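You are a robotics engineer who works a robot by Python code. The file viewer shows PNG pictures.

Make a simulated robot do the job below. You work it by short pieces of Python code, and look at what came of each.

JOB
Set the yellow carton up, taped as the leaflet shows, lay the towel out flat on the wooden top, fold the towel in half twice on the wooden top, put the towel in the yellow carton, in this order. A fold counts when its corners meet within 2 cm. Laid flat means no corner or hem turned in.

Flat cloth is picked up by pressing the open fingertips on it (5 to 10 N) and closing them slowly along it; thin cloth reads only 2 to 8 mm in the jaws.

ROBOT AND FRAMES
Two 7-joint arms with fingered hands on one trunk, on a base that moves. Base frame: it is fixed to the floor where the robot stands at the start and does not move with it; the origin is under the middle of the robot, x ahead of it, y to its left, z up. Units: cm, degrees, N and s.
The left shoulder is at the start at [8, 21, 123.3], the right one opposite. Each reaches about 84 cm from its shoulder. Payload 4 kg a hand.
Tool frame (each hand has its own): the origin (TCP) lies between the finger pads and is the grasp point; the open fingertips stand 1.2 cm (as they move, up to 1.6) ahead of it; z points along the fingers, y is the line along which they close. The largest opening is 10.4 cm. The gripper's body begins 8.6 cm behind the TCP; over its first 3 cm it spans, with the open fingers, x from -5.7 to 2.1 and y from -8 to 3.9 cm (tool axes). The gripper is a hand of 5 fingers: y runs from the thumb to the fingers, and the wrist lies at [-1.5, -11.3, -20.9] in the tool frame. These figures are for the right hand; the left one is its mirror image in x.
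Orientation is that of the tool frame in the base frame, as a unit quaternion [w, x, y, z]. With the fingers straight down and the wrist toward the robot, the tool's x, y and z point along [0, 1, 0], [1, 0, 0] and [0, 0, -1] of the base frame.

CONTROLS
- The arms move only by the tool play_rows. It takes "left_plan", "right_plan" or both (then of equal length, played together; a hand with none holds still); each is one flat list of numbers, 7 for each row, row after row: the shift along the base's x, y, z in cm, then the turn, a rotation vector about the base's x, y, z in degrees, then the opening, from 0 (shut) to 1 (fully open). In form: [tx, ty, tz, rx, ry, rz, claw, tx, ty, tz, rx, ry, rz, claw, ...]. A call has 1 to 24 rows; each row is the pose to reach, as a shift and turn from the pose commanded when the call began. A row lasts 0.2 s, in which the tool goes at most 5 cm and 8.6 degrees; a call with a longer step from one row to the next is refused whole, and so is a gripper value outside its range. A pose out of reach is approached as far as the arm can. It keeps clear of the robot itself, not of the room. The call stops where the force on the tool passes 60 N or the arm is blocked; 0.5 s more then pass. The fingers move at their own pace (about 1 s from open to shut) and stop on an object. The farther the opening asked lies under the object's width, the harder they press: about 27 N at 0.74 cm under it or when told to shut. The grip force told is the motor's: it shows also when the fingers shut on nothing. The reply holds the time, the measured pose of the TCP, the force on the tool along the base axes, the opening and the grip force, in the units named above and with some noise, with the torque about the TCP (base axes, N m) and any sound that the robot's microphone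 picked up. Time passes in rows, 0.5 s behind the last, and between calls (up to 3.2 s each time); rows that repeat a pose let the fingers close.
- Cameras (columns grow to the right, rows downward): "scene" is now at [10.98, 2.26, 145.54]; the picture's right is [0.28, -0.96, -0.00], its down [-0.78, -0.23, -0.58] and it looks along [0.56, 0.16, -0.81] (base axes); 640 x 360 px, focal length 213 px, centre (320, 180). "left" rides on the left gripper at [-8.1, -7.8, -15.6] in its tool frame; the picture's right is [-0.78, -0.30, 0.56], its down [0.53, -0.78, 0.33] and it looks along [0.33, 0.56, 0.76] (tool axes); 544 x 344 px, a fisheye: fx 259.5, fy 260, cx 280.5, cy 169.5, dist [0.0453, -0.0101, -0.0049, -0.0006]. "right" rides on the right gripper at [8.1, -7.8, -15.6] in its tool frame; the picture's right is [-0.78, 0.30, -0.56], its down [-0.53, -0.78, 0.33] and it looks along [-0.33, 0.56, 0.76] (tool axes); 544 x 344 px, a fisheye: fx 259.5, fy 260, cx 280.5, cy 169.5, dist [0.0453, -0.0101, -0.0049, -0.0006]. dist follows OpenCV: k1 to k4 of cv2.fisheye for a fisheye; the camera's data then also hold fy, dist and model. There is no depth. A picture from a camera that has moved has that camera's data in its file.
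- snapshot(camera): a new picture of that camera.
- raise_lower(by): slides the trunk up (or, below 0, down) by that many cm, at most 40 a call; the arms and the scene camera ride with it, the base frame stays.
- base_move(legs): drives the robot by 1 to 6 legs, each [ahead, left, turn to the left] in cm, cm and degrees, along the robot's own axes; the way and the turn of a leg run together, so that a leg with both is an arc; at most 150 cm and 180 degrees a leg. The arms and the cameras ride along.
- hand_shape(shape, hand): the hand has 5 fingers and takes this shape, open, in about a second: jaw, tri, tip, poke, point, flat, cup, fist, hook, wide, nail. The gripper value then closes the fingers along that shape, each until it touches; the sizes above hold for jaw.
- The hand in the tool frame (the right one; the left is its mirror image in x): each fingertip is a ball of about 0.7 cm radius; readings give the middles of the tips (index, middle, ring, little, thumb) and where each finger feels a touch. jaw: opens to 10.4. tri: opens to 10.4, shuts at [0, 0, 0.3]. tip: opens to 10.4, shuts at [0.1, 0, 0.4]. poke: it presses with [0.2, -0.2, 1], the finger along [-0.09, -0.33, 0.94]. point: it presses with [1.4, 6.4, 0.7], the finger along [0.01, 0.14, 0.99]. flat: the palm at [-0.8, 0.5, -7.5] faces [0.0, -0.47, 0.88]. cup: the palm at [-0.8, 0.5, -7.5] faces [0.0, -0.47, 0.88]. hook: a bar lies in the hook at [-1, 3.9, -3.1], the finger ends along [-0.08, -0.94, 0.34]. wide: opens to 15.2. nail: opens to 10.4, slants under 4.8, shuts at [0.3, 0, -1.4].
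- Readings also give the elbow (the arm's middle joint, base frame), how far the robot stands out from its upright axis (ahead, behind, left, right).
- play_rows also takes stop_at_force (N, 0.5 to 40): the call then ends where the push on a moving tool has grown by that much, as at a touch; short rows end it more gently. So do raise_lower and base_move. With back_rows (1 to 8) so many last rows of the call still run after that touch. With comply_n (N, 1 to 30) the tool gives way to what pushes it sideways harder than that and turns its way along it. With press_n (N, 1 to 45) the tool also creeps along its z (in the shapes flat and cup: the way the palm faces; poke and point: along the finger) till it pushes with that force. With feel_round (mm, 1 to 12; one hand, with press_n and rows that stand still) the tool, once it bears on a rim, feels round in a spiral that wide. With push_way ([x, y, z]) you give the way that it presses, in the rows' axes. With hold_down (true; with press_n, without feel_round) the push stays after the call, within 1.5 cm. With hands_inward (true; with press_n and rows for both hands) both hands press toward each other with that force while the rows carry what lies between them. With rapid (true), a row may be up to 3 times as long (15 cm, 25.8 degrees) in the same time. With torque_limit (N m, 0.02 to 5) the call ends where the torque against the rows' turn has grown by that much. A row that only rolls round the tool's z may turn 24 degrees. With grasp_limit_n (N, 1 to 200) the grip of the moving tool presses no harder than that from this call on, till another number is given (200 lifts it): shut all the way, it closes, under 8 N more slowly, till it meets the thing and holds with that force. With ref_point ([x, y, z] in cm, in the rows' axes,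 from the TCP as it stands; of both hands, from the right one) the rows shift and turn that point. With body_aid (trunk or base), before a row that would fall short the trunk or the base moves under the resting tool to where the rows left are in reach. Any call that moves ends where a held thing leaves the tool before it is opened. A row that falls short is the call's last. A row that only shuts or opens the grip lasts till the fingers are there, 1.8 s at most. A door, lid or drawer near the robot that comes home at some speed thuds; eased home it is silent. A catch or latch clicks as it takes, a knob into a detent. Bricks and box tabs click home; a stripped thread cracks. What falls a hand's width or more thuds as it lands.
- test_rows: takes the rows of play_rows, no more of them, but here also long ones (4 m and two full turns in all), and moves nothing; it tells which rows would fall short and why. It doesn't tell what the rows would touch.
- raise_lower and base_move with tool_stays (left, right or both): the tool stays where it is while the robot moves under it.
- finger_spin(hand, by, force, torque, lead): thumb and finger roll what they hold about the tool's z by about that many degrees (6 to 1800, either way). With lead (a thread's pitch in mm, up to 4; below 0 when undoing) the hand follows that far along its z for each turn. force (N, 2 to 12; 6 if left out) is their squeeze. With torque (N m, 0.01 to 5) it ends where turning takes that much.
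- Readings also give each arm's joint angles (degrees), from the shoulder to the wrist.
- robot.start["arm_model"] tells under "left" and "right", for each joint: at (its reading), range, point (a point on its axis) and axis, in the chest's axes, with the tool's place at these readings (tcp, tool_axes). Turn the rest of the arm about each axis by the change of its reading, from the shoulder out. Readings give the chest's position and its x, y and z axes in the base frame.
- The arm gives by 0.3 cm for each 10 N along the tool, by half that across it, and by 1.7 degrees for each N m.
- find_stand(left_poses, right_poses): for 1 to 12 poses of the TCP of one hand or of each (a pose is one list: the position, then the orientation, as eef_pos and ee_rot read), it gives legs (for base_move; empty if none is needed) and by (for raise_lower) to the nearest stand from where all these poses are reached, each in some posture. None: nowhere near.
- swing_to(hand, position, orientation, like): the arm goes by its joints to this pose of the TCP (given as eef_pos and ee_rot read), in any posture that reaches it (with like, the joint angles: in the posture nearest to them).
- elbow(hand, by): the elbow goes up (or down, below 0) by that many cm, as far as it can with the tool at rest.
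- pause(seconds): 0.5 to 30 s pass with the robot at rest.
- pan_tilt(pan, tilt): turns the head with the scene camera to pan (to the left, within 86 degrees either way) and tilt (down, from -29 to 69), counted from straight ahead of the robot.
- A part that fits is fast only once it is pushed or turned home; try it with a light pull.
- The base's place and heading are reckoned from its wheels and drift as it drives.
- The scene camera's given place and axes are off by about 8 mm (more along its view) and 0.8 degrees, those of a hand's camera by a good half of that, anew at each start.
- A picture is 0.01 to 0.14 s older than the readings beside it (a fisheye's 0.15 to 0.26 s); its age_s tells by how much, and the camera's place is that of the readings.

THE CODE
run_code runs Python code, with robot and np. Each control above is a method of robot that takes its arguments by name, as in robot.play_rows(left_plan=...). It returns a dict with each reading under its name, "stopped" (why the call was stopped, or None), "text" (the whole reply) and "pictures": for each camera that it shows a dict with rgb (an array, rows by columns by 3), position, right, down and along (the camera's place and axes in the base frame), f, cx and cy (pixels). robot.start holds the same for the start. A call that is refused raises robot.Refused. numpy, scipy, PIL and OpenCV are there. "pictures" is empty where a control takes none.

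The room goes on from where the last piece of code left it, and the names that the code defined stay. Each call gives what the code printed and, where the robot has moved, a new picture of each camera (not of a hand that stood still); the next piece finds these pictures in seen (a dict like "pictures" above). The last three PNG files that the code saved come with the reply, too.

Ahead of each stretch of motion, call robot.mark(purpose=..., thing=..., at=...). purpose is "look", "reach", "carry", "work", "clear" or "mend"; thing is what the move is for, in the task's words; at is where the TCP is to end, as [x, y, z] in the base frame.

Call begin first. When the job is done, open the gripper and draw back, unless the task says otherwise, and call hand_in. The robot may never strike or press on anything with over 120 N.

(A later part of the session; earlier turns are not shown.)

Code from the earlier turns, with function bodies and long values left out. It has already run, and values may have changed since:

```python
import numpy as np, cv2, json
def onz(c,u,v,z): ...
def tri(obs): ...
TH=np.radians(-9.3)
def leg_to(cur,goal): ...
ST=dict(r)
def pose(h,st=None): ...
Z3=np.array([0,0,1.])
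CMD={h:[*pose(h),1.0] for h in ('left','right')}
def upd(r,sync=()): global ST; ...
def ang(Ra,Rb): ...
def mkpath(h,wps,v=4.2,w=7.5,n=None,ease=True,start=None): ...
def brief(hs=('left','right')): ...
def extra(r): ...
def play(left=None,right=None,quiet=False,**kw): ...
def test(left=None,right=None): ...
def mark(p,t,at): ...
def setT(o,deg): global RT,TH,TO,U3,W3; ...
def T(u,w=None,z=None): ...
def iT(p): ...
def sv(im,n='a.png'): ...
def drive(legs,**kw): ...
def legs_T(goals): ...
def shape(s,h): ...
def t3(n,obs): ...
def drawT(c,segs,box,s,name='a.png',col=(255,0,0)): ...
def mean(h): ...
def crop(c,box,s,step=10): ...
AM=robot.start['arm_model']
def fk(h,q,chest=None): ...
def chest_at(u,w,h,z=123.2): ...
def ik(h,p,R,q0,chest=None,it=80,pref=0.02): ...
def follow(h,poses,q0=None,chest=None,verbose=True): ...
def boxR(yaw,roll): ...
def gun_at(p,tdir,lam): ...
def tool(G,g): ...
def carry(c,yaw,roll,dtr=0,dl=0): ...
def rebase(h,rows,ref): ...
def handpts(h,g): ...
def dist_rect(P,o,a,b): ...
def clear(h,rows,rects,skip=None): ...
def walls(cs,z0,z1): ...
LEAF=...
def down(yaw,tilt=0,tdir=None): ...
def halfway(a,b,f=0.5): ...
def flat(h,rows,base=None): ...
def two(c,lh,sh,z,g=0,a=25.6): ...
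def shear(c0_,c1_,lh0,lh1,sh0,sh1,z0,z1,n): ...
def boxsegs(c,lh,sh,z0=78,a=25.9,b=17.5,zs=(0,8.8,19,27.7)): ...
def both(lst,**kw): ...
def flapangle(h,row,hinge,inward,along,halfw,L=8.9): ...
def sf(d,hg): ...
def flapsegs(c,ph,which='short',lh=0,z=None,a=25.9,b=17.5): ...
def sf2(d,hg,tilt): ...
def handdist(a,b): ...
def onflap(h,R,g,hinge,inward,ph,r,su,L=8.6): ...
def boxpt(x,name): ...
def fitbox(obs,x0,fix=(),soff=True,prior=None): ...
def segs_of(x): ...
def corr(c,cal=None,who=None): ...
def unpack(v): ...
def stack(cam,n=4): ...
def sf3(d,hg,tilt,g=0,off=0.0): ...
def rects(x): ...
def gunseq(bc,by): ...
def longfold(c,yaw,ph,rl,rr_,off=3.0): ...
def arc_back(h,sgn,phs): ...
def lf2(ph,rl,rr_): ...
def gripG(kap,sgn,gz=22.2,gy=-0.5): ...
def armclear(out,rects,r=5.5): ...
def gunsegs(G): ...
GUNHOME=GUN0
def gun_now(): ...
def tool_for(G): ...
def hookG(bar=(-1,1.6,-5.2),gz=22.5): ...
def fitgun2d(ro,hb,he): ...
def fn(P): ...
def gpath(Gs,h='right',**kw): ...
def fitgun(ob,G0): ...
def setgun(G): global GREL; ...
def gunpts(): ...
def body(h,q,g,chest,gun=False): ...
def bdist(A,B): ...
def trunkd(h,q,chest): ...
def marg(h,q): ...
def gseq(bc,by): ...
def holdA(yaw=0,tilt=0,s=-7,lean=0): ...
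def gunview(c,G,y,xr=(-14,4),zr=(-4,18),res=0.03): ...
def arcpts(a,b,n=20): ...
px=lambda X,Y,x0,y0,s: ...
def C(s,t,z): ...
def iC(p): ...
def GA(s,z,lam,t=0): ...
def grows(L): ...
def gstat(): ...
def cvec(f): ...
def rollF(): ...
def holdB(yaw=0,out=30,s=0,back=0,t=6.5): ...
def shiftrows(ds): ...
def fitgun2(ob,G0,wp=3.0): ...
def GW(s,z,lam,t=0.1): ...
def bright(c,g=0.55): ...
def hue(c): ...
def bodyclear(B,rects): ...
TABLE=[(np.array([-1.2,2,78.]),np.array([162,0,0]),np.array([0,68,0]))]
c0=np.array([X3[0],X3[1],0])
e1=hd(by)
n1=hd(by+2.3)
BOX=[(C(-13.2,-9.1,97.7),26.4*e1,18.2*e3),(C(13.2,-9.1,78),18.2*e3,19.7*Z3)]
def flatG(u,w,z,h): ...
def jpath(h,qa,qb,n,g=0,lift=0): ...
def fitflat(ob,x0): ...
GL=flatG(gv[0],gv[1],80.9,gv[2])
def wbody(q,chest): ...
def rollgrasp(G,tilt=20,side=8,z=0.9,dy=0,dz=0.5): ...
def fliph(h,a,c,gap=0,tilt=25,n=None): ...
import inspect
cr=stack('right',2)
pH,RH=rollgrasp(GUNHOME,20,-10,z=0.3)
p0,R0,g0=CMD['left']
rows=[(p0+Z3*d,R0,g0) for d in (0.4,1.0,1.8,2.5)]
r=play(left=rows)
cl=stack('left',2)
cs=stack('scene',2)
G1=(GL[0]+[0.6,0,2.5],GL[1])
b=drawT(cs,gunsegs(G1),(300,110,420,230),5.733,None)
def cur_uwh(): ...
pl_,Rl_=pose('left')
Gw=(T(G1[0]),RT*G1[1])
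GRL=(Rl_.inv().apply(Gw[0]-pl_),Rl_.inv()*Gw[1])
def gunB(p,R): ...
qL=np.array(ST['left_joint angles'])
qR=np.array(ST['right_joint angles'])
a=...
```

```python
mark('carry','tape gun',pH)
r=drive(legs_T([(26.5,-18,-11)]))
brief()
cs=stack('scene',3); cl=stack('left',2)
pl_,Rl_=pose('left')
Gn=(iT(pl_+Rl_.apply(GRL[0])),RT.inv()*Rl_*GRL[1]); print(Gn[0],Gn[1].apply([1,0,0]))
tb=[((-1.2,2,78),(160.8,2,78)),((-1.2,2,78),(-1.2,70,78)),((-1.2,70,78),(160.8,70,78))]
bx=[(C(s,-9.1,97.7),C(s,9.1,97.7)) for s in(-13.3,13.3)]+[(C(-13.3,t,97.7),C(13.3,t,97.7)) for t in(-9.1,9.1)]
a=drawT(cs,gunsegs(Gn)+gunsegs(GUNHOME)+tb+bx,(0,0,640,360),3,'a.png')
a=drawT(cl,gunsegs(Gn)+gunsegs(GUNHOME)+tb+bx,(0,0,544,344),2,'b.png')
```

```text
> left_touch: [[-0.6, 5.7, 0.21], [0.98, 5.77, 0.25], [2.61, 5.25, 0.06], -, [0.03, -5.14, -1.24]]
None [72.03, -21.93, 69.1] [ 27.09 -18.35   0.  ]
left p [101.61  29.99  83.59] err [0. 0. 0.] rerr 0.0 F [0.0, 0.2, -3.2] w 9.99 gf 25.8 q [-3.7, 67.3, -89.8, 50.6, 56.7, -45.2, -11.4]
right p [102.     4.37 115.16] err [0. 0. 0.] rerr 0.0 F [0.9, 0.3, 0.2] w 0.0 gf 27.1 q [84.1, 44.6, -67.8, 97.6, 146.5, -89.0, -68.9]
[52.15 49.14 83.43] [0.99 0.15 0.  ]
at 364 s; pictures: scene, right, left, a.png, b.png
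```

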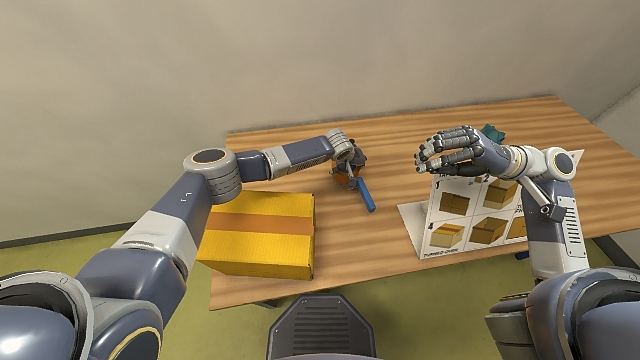

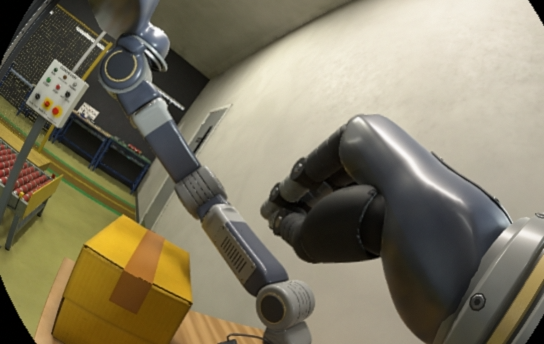

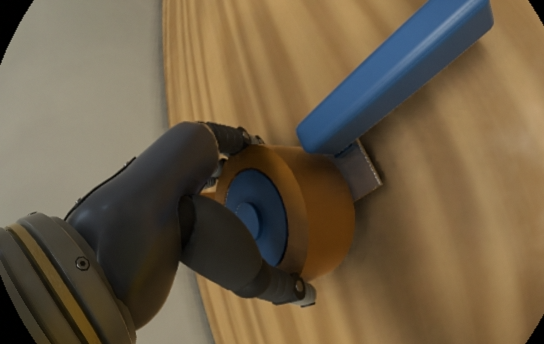

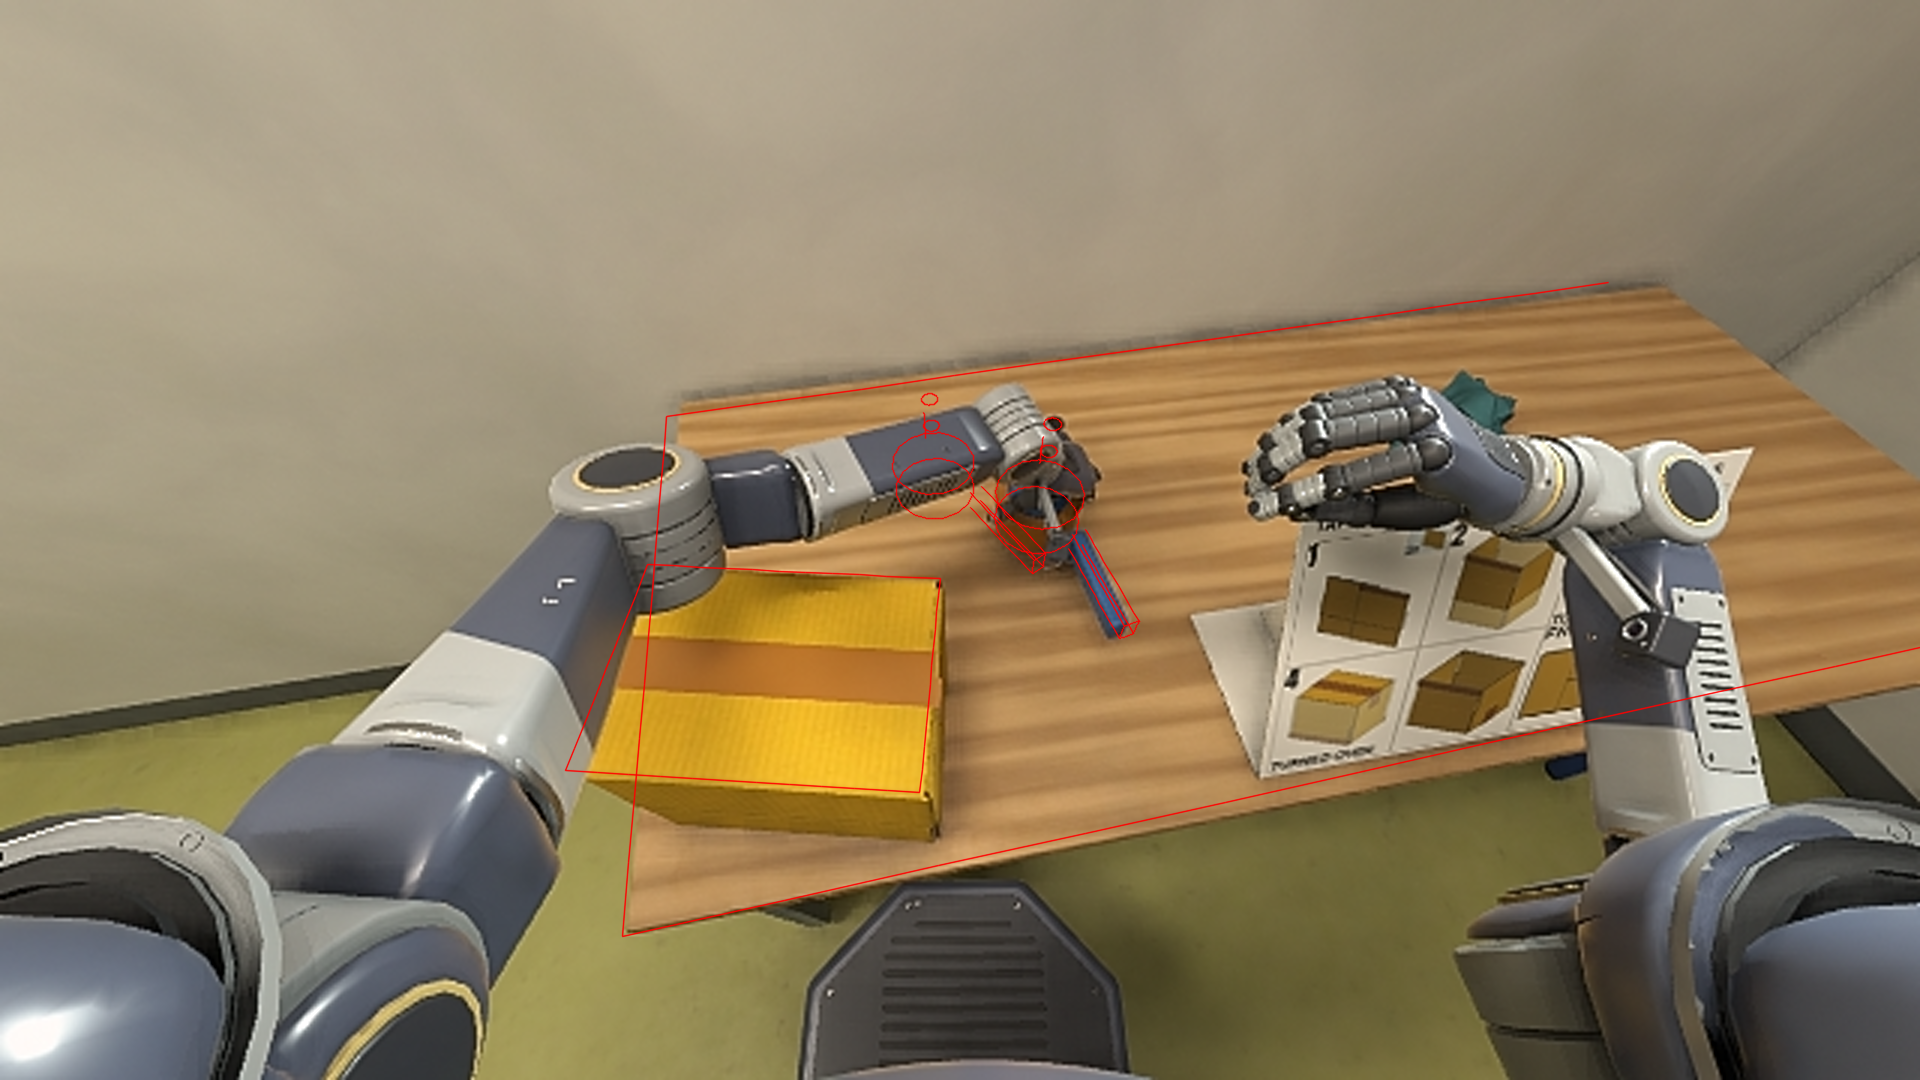

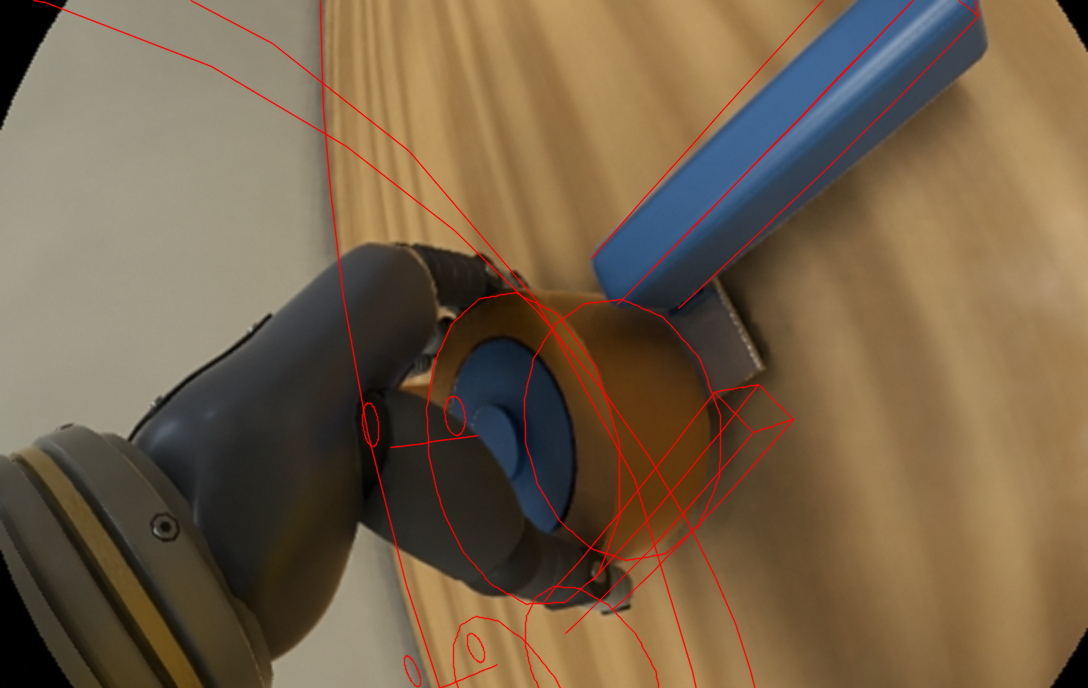

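```python
RH2=RT*GUNHOME[1]*GRL[1].inv(); pH2=T(GUNHOME[0]+[0.5,0,0])-RH2.apply(GRL[0])
print(iT(pH2),iT(pH),ang(RH2,RH))
p0,R0,g0=CMD['left']
rows=mkpath('left',[((p0+pH2)/2+Z3*1.8,halfway(R0,RH2),g0),(pH2+Z3*0.9,RH2,g0)],v=3,w=5)
t=test(left=rows+[(pH2-Z3*0.5,RH2,g0)])
if 'short' not in t['text']:
    mark('carry','tape gun',pH2)
    play(left=rows)
    r=play(left=[(pH2+Z3*d,RH2,g0) for d in (0.6,0.3,0,-0.3,-0.6)],stop_at_force=2.5)
    print(iT(pose('left')[0]), r['left_elbow'], iT(r['left_elbow']))
```

```text
[36.4  47.57 81.04] [36.16 47.56 81.2 ] 0.5383057196777339
every row is in reach
left fingertips at the last pose, as now bent (base frame): [[98.3, 42.7, 79.2], [98.1, 44.4, 79.7], [97.2, 45.7, 80.5], [97.2, 46.5, 82.8], [87.0, 39.8, 81.4]]
  > left_touch: [[-0.62, 5.7, 0.21], [0.97, 5.78, 0.42], [2.56, 5.19, 0.08], -, [0.01, -5.1, -1.21]]
  > left joints allow a turn about the tool's z of: [30.0, -90.0]
left p [92.32 41.51 81.89] err [-0.21  0.11 -0.05] rerr 0.2 F [0.4, -0.6, -3.3] w 9.97 gf 26.1 q [4.7, 66.2, -87.2, 41.1, 57.4, -43.0, -13.6]
  > left_touch: [[-0.67, 5.67, 0.23], [1.0, 5.91, 0.25], [2.61, 5.19, 0.08], -, [-0.01, -5.14, -1.23]]
  > left joints allow a turn about the tool's z of: [30.0, -80.0]
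  > stopped in row 3 (left hand): the force on the tool changed by as much as was asked; the commanded pose now lies on the row's line, as far along as the tool got
STOPPED stopped in row 3 (left hand): the force on the tool changed by as much as was asked; the commanded pose now lies on the row's line, as far along as the tool got
left p [92.45 41.38 81.5 ] err [0. 0. 0.] rerr 0.0 F [-0.1, 0.1, -2.5] w 9.97 gf 25.9 q [4.5, 65.7, -87.2, 40.9, 56.9, -42.6, -13.4]
[36.32 47.53 81.5 ] [60.65, 19.74, 111.18] [  8.71  20.75 111.18]
at 367 s; pictures: scene, left
```

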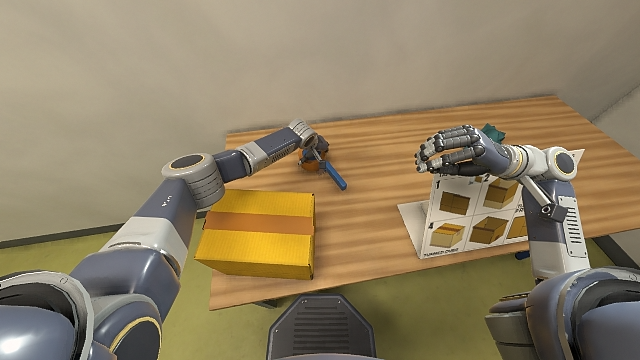

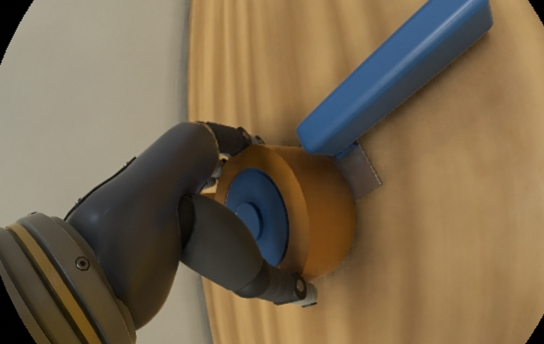

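```python
cs=stack('scene',4); cr=stack('right',3)
sv(crop(cs,(180,170,340,300),8),'a.png'); sv(crop(cr,(20,190,220,344),7),'b.png')
def flipzs(a):  # axis height along the turn
    return None
rng=np.random.default_rng(0)
def bestik(h,p,R,ch,n=12,q0=None):
    lim=np.array(AM[h]['range']); sol=[]
    for k in range(n):
        q=q0 if (k==0 and q0 is not None) else lim[:,0]+(lim[:,1]-lim[:,0])*(0.15+0.7*rng.random(7))
        q,ep,er,pt=ik(h,p,R,q,ch)
        if ep<0.3 and er<1: sol.append((q,pt))
    return sol
for stand in [(27,-18,-11),(20,-22,-12),(14,-26,-12),(10,-28,-12)]:
  for zc in (123.5,113):
    ch=chest_at(*stand,z=zc); print(stand,zc)
    for h,q0 in (('left',[-84,45,68,98,-147,-89,69]),('right',ST['right_joint angles'])):
        q=np.array(q0,float); res=[]
        for a,z in ((0,89),(30,96),(60,97),(90,97),(120,97),(150,96),(180,87)):
            p,R=fliph(h,a,c0+Z3*z); q,ep,er,pt=ik(h,p,R,q,ch,it=120); res.append((round(ep,1),round(er,1),round(marg(h,q)),bodyclear(body(h,q,0,ch),LEAF),bodyclear(body(h,q,0,ch)[25:],TABLE)))
        res=np.array(res); print('  ',h,'ep',res[:,0].max(),'er',res[:,1].max(),'marg',res[:,2].min(),'leaf',res[:,3].min(),'tab',res[:,4].min(),q.round(0))
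```

```text
(27, -18, -11) 123.5
   left ep 26.8 er 83.6 marg 0.0 leaf 42.1 tab 13.4 [107.  58. 147. 147. -58. -91. 172.]
   right ep 0.0 er 0.1 marg 14.0 leaf 0.7 tab 2.2 [  72.   44. -131.   85.  144.  -44.   57.]
(27, -18, -11) 113
   left ep 33.9 er 57.1 marg 0.0 leaf 46.8 tab 13.0 [ 107.   55.   34.  147. -164. -115.  172.]
   right ep 0.0 er 0.1 marg 11.0 leaf 0.4 tab 2.2 [  70.   59. -127.  105.  148.  -34.   69.]
(20, -22, -12) 123.5
   left ep 15.2 er 59.2 marg 0.0 leaf 43.6 tab 1.5 [-107.  -66.   19.   64.   30.   74.  172.]
   right ep 0.0 er 0.1 marg 15.0 leaf 0.7 tab 2.2 [  77.   33. -107.   74.  120.  -68.   71.]
(20, -22, -12) 113
   left ep 14.0 er 56.1 marg 0.0 leaf 47.9 tab 0.0 [-107.  -66.   23.   68.   31.   83.  172.]
   right ep 0.0 er 0.1 marg 24.0 leaf 0.7 tab 2.2 [  78.   46. -108.   94.  125.  -61.   86.]
(14, -26, -12) 123.5
   left ep 10.1 er 50.3 marg 0.0 leaf 48.7 tab 2.3 [-107.  -66.   27.   77.   34.   54.  172.]
   right ep 0.0 er 0.0 marg 20.0 leaf 0.7 tab 2.2 [ 64.  37. -91.  60. 124. -77.  68.]
(14, -26, -12) 113
   left ep 7.6 er 41.1 marg 0.0 leaf 52.5 tab -2.7 [-107.  -66.   33.   82.   36.   59.  172.]
   right ep 0.0 er 0.0 marg 28.0 leaf 0.7 tab 2.2 [ 70.  49. -98.  80. 132. -70.  82.]
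(10, -28, -12) 123.5
   left ep 6.0 er 38.7 marg 0.0 leaf 55.5 tab 3.9 [-107.  -66.   33.   85.   36.   40.  172.]
   right ep 0.0 er 0.1 marg 15.0 leaf 0.7 tab 2.2 [ 57.  41. -86.  50. 127. -83.  65.]
(10, -28, -12) 113
   left ep 6.8 er 41.2 marg 0.0 leaf 52.3 tab -2.4 [-107.  -66.   39.   92.   40.   42.  172.]
   right ep 0.0 er 0.0 marg 23.0 leaf 0.7 tab 2.2 [ 66.  51. -92.  71. 134. -77.  79.]
at 367 s; pictures: a.png, b.png
```

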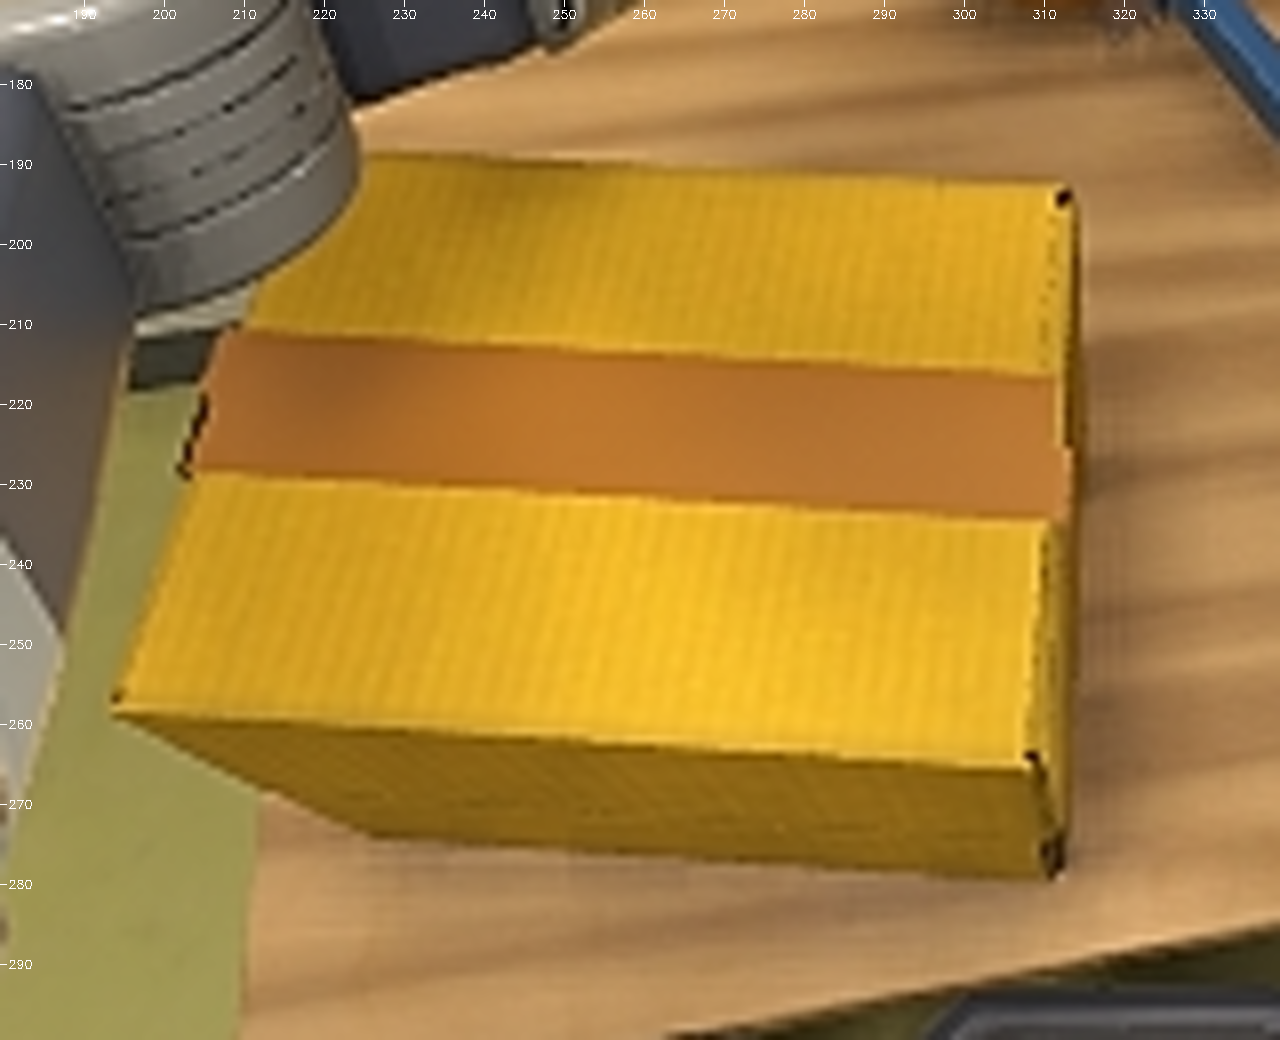

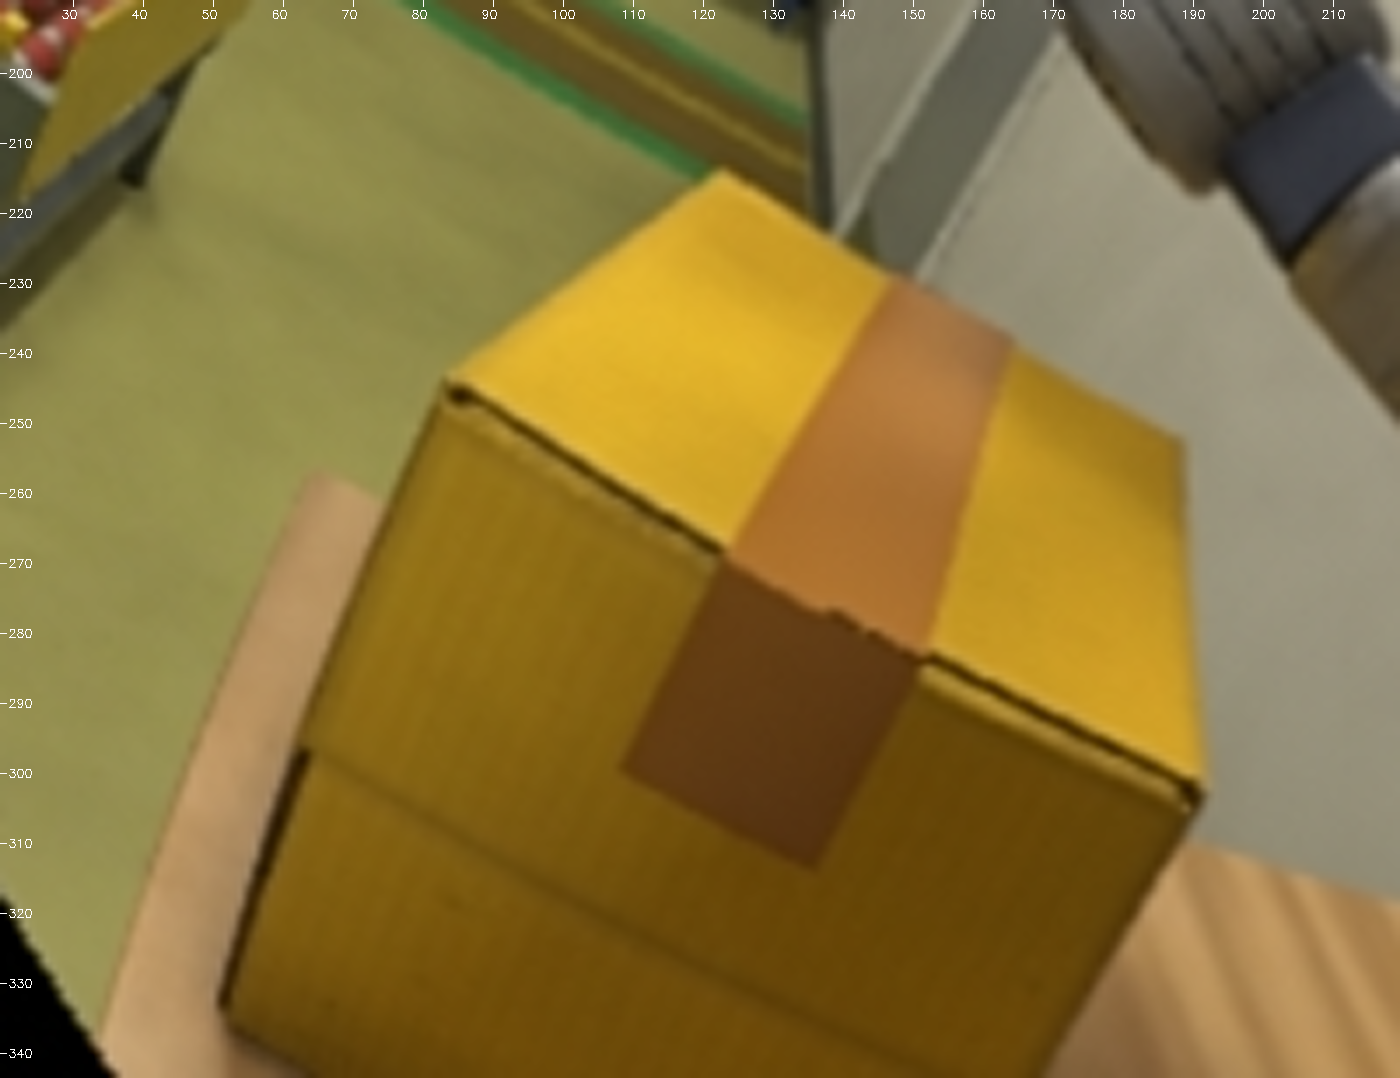

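```python
print(AM['left']['range'],AM['right']['range'])
for stand in [(27,-18,-11),(20,-22,-12),(16,-22,-12),(14,-26,-12),(10,-28,-12)]:
  for zc in (123.5,113):
    ch=chest_at(*stand,z=zc); print(stand,zc)
    for h,q0 in (('left',ST['right_joint angles']),):
        q=np.array(q0,float); res=[]
        for a,z in ((0,89),(30,96),(60,97),(90,97),(120,97),(150,96),(180,87)):
            p,R=fliph(h,a,c0+Z3*z); q,ep,er,pt=ik(h,p,R,q,ch,it=120); res.append((round(ep,1),round(er,1),round(marg(h,q)),bodyclear(body(h,q,0,ch),LEAF),bodyclear(body(h,q,0,ch)[25:],TABLE)))
            if a==0: qa=q.copy()
        res=np.array(res); print('  ',h,'ep',res[:,0].max(),'er',res[:,1].max(),'marg',res[:,2],'tab',res[:,4].min(),qa.round(0),q.round(0))
```

```text
[[-107.0, 107.0], [-66.0, 124.0], [-147.0, 147.0], [2.0, 147.0], [-164.0, 164.0], [-115.0, 115.0], [-172.0, 172.0]] [[-107.0, 107.0], [-66.0, 124.0], [-147.0, 147.0], [2.0, 147.0], [-164.0, 164.0], [-115.0, 115.0], [-172.0, 172.0]]
(27, -18, -11) 123.5
   left ep 0.5 er 2.5 marg [ 0.  5. 10. 12. 14. 15. 13.] tab 4.7 [  78.   57. -117.   42.  164. -115. -131.] [  80.   56. -114.   44.  143. -102.   45.]
(27, -18, -11) 113
   left ep 0.0 er 0.1 marg [ 0.  3.  3.  5.  6.  8. 14.] tab 4.7 [  89.   55.  -94.   61.  154. -115. -105.] [  89.   69. -114.   66.  150.  -98.   58.]
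(20, -22, -12) 123.5
   left ep 0.0 er 0.1 marg [ 0. 11. 18. 20. 20. 22. 20.] tab 4.7 [  70.   43.  -83.   40.  141. -115. -119.] [  75.   51. -104.   48.  138.  -95.   53.]
(20, -22, -12) 113
   left ep 0.0 er 0.0 marg [ 3. 15. 20. 18. 17. 18. 21.] tab 4.7 [  79.   40.  -70.   64.  137. -112.  -94.] [  84.   58. -100.   69.  138.  -94.   70.]
(16, -22, -12) 123.5
   left ep 0.0 er 0.0 marg [ 3. 13. 20. 21. 20. 22. 23.] tab 4.7 [  68.   36.  -73.   46.  131. -112. -113.] [ 75.  45. -98.  53. 129. -92.  59.]
(16, -22, -12) 113
   left ep 0.0 er 0.1 marg [ 9. 20. 21. 19. 19. 20. 24.] tab 4.7 [  78.   37.  -71.   69.  135. -106.  -93.] [  83.   56. -100.   74.  137.  -88.   73.]
(14, -26, -12) 123.5
   left ep 0.0 er 0.1 marg [ 4. 15. 22. 26. 28. 27. 22.] tab 4.7 [  55.   40.  -67.   36.  135. -111. -116.] [ 63.  45. -87.  45. 128. -93.  60.]
(14, -26, -12) 113
   left ep 0.0 er 0.0 marg [12. 23. 25. 26. 26. 25. 27.] tab 4.7 [  67.   41.  -68.   61.  138. -103.  -96.] [ 73.  55. -94.  67. 137. -88.  74.]
(10, -28, -12) 123.5
   left ep 0.0 er 0.1 marg [ 8. 20. 27. 31. 33. 31. 25.] tab 4.7 [  47.   40.  -65.   34.  137. -107. -117.] [ 55.  44. -83.  43. 128. -90.  61.]
(10, -28, -12) 113
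   left ep 0.0 er 0.1 marg [17. 24. 26. 29. 29. 28. 29.] tab 4.7 [ 59.  41. -65.  59. 138. -98. -97.] [ 66.  53. -90.  65. 135. -84.  77.]
at 367 s; pictures: none, as the robot has not moved
```

```python
P=lambda X,Y:px(X,Y,180,170,8)
Q=lambda X,Y:px(X,Y,20,190,7)
for nm,a,b in [('near-left',P(112,713),Q(722,170)),('near-right',P(1048,772),Q(447,381)),('far-right',P(1072,187),Q(1203,793))]:
    x=t3(nm,[(cs,*a),(cr,*b)]); print('   onz scene',iT(onz(cs,*a,97.6)),'onz right',iT(onz(cr,*b,97.6)),'C',iC(x))
print('foot NL',iT(onz(cs,*P(372,837),78)),'foot NR',iT(onz(cs,*P(1060,882),78)),iT(onz(cr,*Q(222,1005),78)))
sv(crop(cs,(385,160,505,275),9),'a.png')
def flipplan(c_start,c_end,n=None,t0=45,t1=10):
    out=[]
    for a,z in ((0,89),(30,96),(60,97),(90,97),(120,97),(150,96),(180,87)):
        f=a/180; out.append((a,c_start+(c_end-c_start)*f+Z3*z,t0+(t1-t0)*f))
    return out
for stand in [(20,-22,-12),(16,-22,-12),(14,-26,-12)]:
  for zc in (123.5,116):
    ch=chest_at(*stand,z=zc); print(stand,zc)
    for h in ('left','right'):
        q=np.array(ST['right_joint angles'],float); res=[]
        for a,c,tl in flipplan(c0,c0):
            p,R=fliph(h,a,c,tilt=tl); q,ep,er,pt=ik(h,p,R,q,ch,it=120); res.append((round(ep,1),round(er,1),round(marg(h,q)),bodyclear(body(h,q,0,ch),LEAF),bodyclear(body(h,q,0,ch)[25:],TABLE)))
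            if a==0: qa=q.copy()
        res=np.array(res); print('  ',h,'ep',res[:,0].max(),'marg',res[:,2],'leaf',res[:,3] if h=='right' else '','tab',res[:,4].min(),qa.round(0),q.round(0))
```

```text
near-left [ 3.61 10.18 97.52] [0.11, 0.11]
   onz scene [ 3.63 10.27 97.6 ] onz right [ 4.01 10.02 97.6 ] C [-11.82  -9.69  97.52]
near-right [28.89  3.55 97.59] [0.02, 0.02]
   onz scene [28.89  3.58 97.6 ] onz right [28.93  3.53 97.6 ] C [14.32 -9.63 97.59]
far-right [32.81 21.52 97.45] [0.19, 0.19]
   onz scene [32.85 21.64 97.6 ] onz right [33.24 21.09 97.6 ] C [13.52  8.74 97.45]
foot NL [ 3.54 10.72 78.  ] foot NR [28.53  4.11 78.  ] [27.86  3.8  78.  ]
(20, -22, -12) 123.5
   left ep 0.0 marg [10.  9. 12. 18. 16. 15. 25.] leaf  tab 7.2 [  79.   41.  -77.   62.  119. -105. -106.] [  82.   55. -103.   64.  123.  -86.   65.]
   right ep 0.0 marg [27. 35. 32. 20. 14. 20. 32.] leaf [2.1 1.2 1.1 2.5 4.8 6.  3. ] tab 5.2 [ 80.  23. -92.  86. 106. -79. -93.] [  75.   43. -111.   87.  110.  -57.   87.]
(20, -22, -12) 116
   left ep 0.0 marg [10. 12. 16. 20. 14. 14. 22.] leaf  tab 7.2 [  82.   45.  -74.   74.  124. -105.  -93.] [  85.   63. -102.   76.  129.  -85.   74.]
   right ep 0.0 marg [30. 38. 34. 25. 21. 26. 34.] leaf [2.1 1.2 1.1 2.5 4.8 6.1 3. ] tab 5.2 [ 77.  30. -88.  98. 110. -75. -80.] [  73.   54. -109.   99.  115.  -53.   98.]
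(16, -22, -12) 123.5
   left ep 0.0 marg [15. 14. 17. 24. 17. 16. 26.] leaf  tab 7.2 [  78.   38.  -79.   67.  118. -100. -103.] [  81.   53. -103.   69.  122.  -81.   69.]
   right ep 0.0 marg [28. 32. 31. 22. 15. 18. 30.] leaf [2.1 1.2 1.1 2.5 4.8 6.  3. ] tab 5.2 [ 79.  27. -88.  82. 110. -84. -95.] [  77.   45. -109.   84.  113.  -63.   83.]
(16, -22, -12) 116
   left ep 0.0 marg [16. 17. 21. 22. 16. 16. 24.] leaf  tab 7.2 [ 81.  42. -76.  79. 123. -99. -90.] [  83.   62. -103.   81.  128.  -80.   78.]
   right ep 0.0 marg [29. 36. 32. 24. 19. 22. 31.] leaf [2.1 1.2 1.1 2.5 4.8 6.1 3. ] tab 5.2 [ 78.  33. -85.  94. 114. -81. -82.] [  76.   57. -108.   96.  119.  -59.   93.]
(14, -26, -12) 123.5
   left ep 0.0 marg [18. 16. 19. 25. 28. 26. 33.] leaf  tab 7.2 [  67.   42.  -74.   59.  121.  -97. -104.] [ 70.  51. -95.  61. 120. -82.  71.]
   right ep 0.0 marg [33. 32. 35. 37. 29. 29. 40.] leaf [2.1 1.2 1.1 2.5 4.8 6.1 3. ] tab 5.2 [ 65.  33. -79.  72. 116. -82. -97.] [ 67.  46. -99.  74. 115. -67.  82.]
(14, -26, -12) 116
   left ep 0.0 marg [19. 19. 23. 26. 26. 25. 33.] leaf  tab 7.2 [ 70.  46. -72.  71. 125. -96. -92.] [ 74.  60. -97.  73. 127. -80.  79.]
   right ep 0.0 marg [35. 35. 32. 35. 30. 31. 38.] leaf [2.1 1.2 1.1 2.5 4.8 6.1 3. ] tab 5.2 [ 67.  39. -78.  84. 119. -80. -85.] [  69.   57. -101.   86.  123.  -63.   91.]
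at 367 s; pictures: a.png
```

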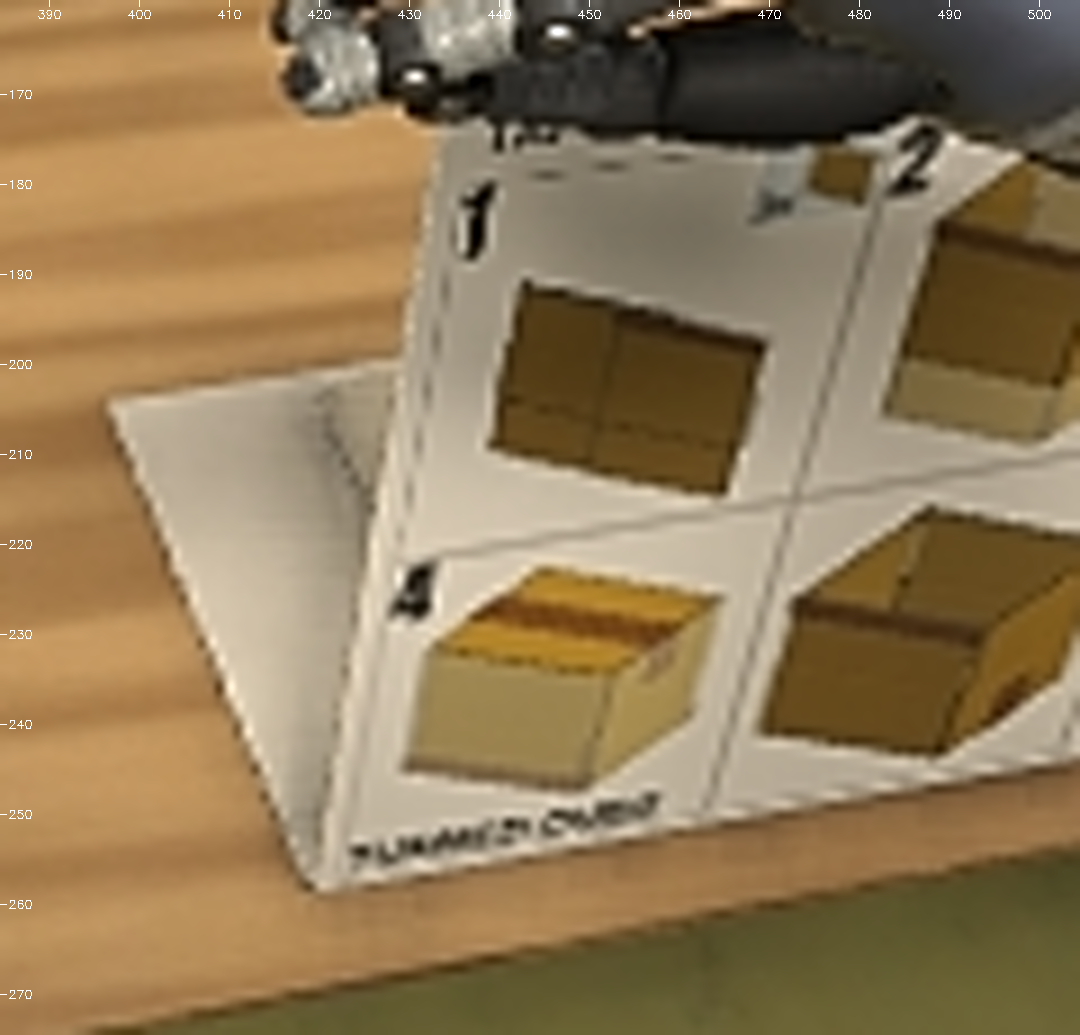

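```python
print('leaflet',iT(onz(cs,*px(318,893,385,160,9),78.2)),iT(onz(cs,*px(107,405,385,160,9),78.2)))
c0=np.array([18.2,15.85,0.])
p0,R0,g0=CMD['left']
mark('clear','tape gun',p0+Z3*12)
robot_rows=[(p0-Z3*0.25,R0,g0),(p0-Z3*0.25,R0,0.95)]
r=play(left=robot_rows,grasp_limit_n=200)
print(r.get('left_touch'))
up=p0+Z3*12+RT.apply([-2,-1,0])
r=play(left=mkpath('left',[(p0+Z3*5,R0,0.95),(up,R0,0.95)]))
cs=stack('scene',2); cl=stack('left',2)
a=drawT(cl,gunsegs((GUNHOME[0]+[0.5,0,0],GUNHOME[1])),(0,0,544,344),2,'b.png')
qL=np.array(ST['left_joint angles']); qR=np.array(ST['right_joint angles'])
for a in arcpts(cur_uwh(),(14,-25,-12),5):
    ch=chest_at(*a,z=ST['chest position'][2]); print(a.round(0),bodyclear(body('left',qL,1,ch),BOX),bodyclear(body('right',qR,0,ch),LEAF+BOX),np.hypot(a[0]-2,a[1]-7).round(1))
```

```text
leaflet [62.17  3.36 78.2 ] [62.5  22.45 78.2 ]
  > left joints allow a turn about the tool's z of: [30.0, -80.0]
left p [92.36 41.43 81.24] err [-0.09  0.05 -0.01] rerr 0.2 F [0.3, -0.1, -1.3] w 14.53 gf 0.0 q [4.4, 65.4, -87.0, 40.3, 57.1, -42.2, -13.8]
None
  > left joints allow a turn about the tool's z of: [50.0, -120.0]
left p [90.28 40.95 93.48] err [-0.03  0.21 -0.02] rerr 0.2 F [-0.5, -0.2, 0.5] w 14.58 gf 0.0 q [14.6, 75.7, -84.3, 60.3, 58.9, -57.9, -9.5]
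[ 27. -18. -11.] 10.8 6.8 35.7
[ 24. -20. -11.] 9.0 8.3 34.7
[ 21. -22. -12.] 7.6 9.8 34.2
[ 17. -23. -12.] 6.6 11.4 34.0
[ 14. -25. -12.] 6.1 13.0 34.2
at 371 s; pictures: scene, left, b.png
```

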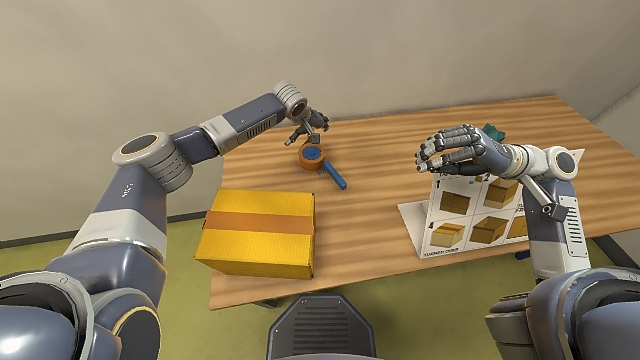

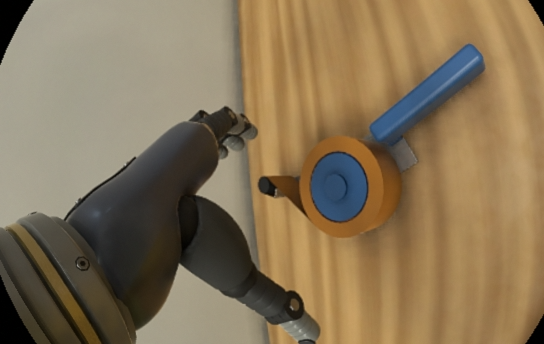

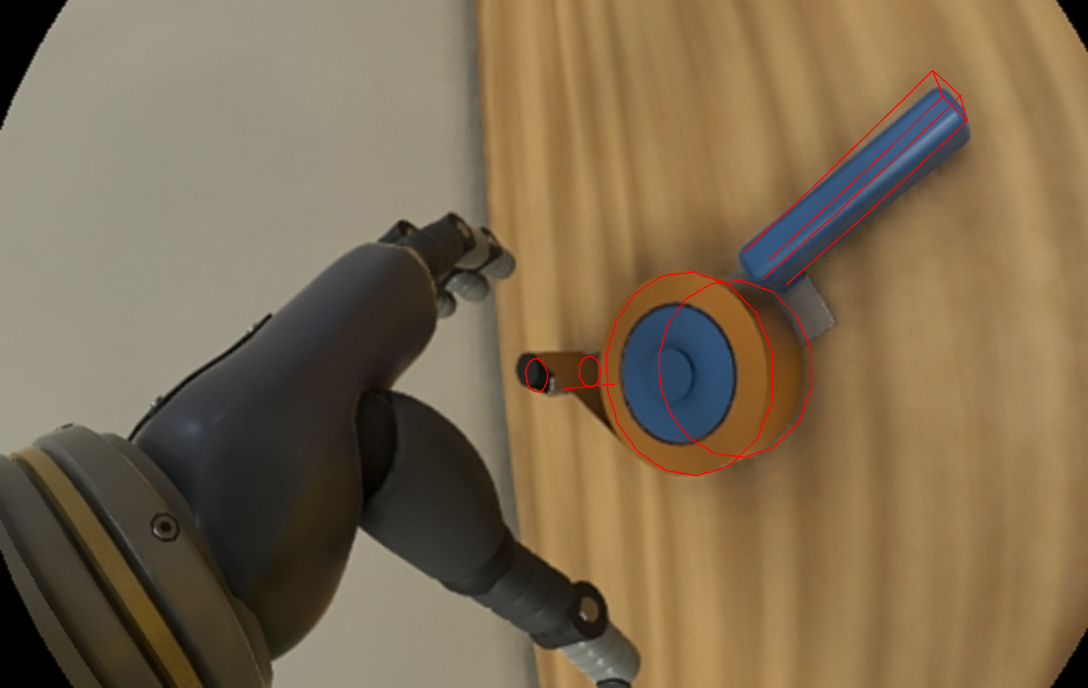

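```python
pLf,RLf=fliph('left',0,c0+Z3*89,gap=1.5,tilt=45); pRf,RRf=fliph('right',0,c0+Z3*89,gap=1.5,tilt=45)
mark('reach','yellow carton',pLf)
r=drive(legs_T([(14,-25,-12)]))
shape('jaw','left')
cs=stack('scene',4); cr=stack('right',3)
bx=[(C(s+0.35*np.sign(-1),-9.2,97.6),C(s-0.35,9.2,97.6)) for s in()]
def boxsegs(c,z0=78,z1=97.6):
    f=np.cross(Z3,n1); K=[c+s*13.1*e1+t*9.2*f for s,t in((-1,-1),(1,-1),(1,1),(-1,1))]
    return [(a+Z3*z,b+Z3*z) for a,b in zip(K,K[1:]+K[:1]) for z in(z0,z1)]+[(a+Z3*z0,a+Z3*z1) for a in K]
a=drawT(cs,boxsegs(c0)+tb,(220,130,520,310),5,'a.png')
a=drawT(cr,boxsegs(c0)+tb,(0,0,544,344),2,'b.png')
print(iT(pose('left')[0]),iT(pose('right')[0]),iT(pLf),iT(pRf),ang(CMD['left'][1],RLf),ang(CMD['right'][1],RRf))
```

```text
None [57.91, -26.23, 67.9] [ 13.92 -25.01   0.  ]
left jaw [[-0.65, 5.93, 0.2], [1.12, 6.06, 0.3], [2.81, 6.3, -0.23], [4.4, 6.04, -2.22], [0.02, -6.0, 0.12]] 10.14
[22.34 39.84 93.35] [ 39.48   5.43 115.17] [ 2.07 18.41 88.79] [33.89 11.34 88.79] 72.75556319165939 19.87755959191957
at 373 s; pictures: scene, right, left, a.png, b.png
```

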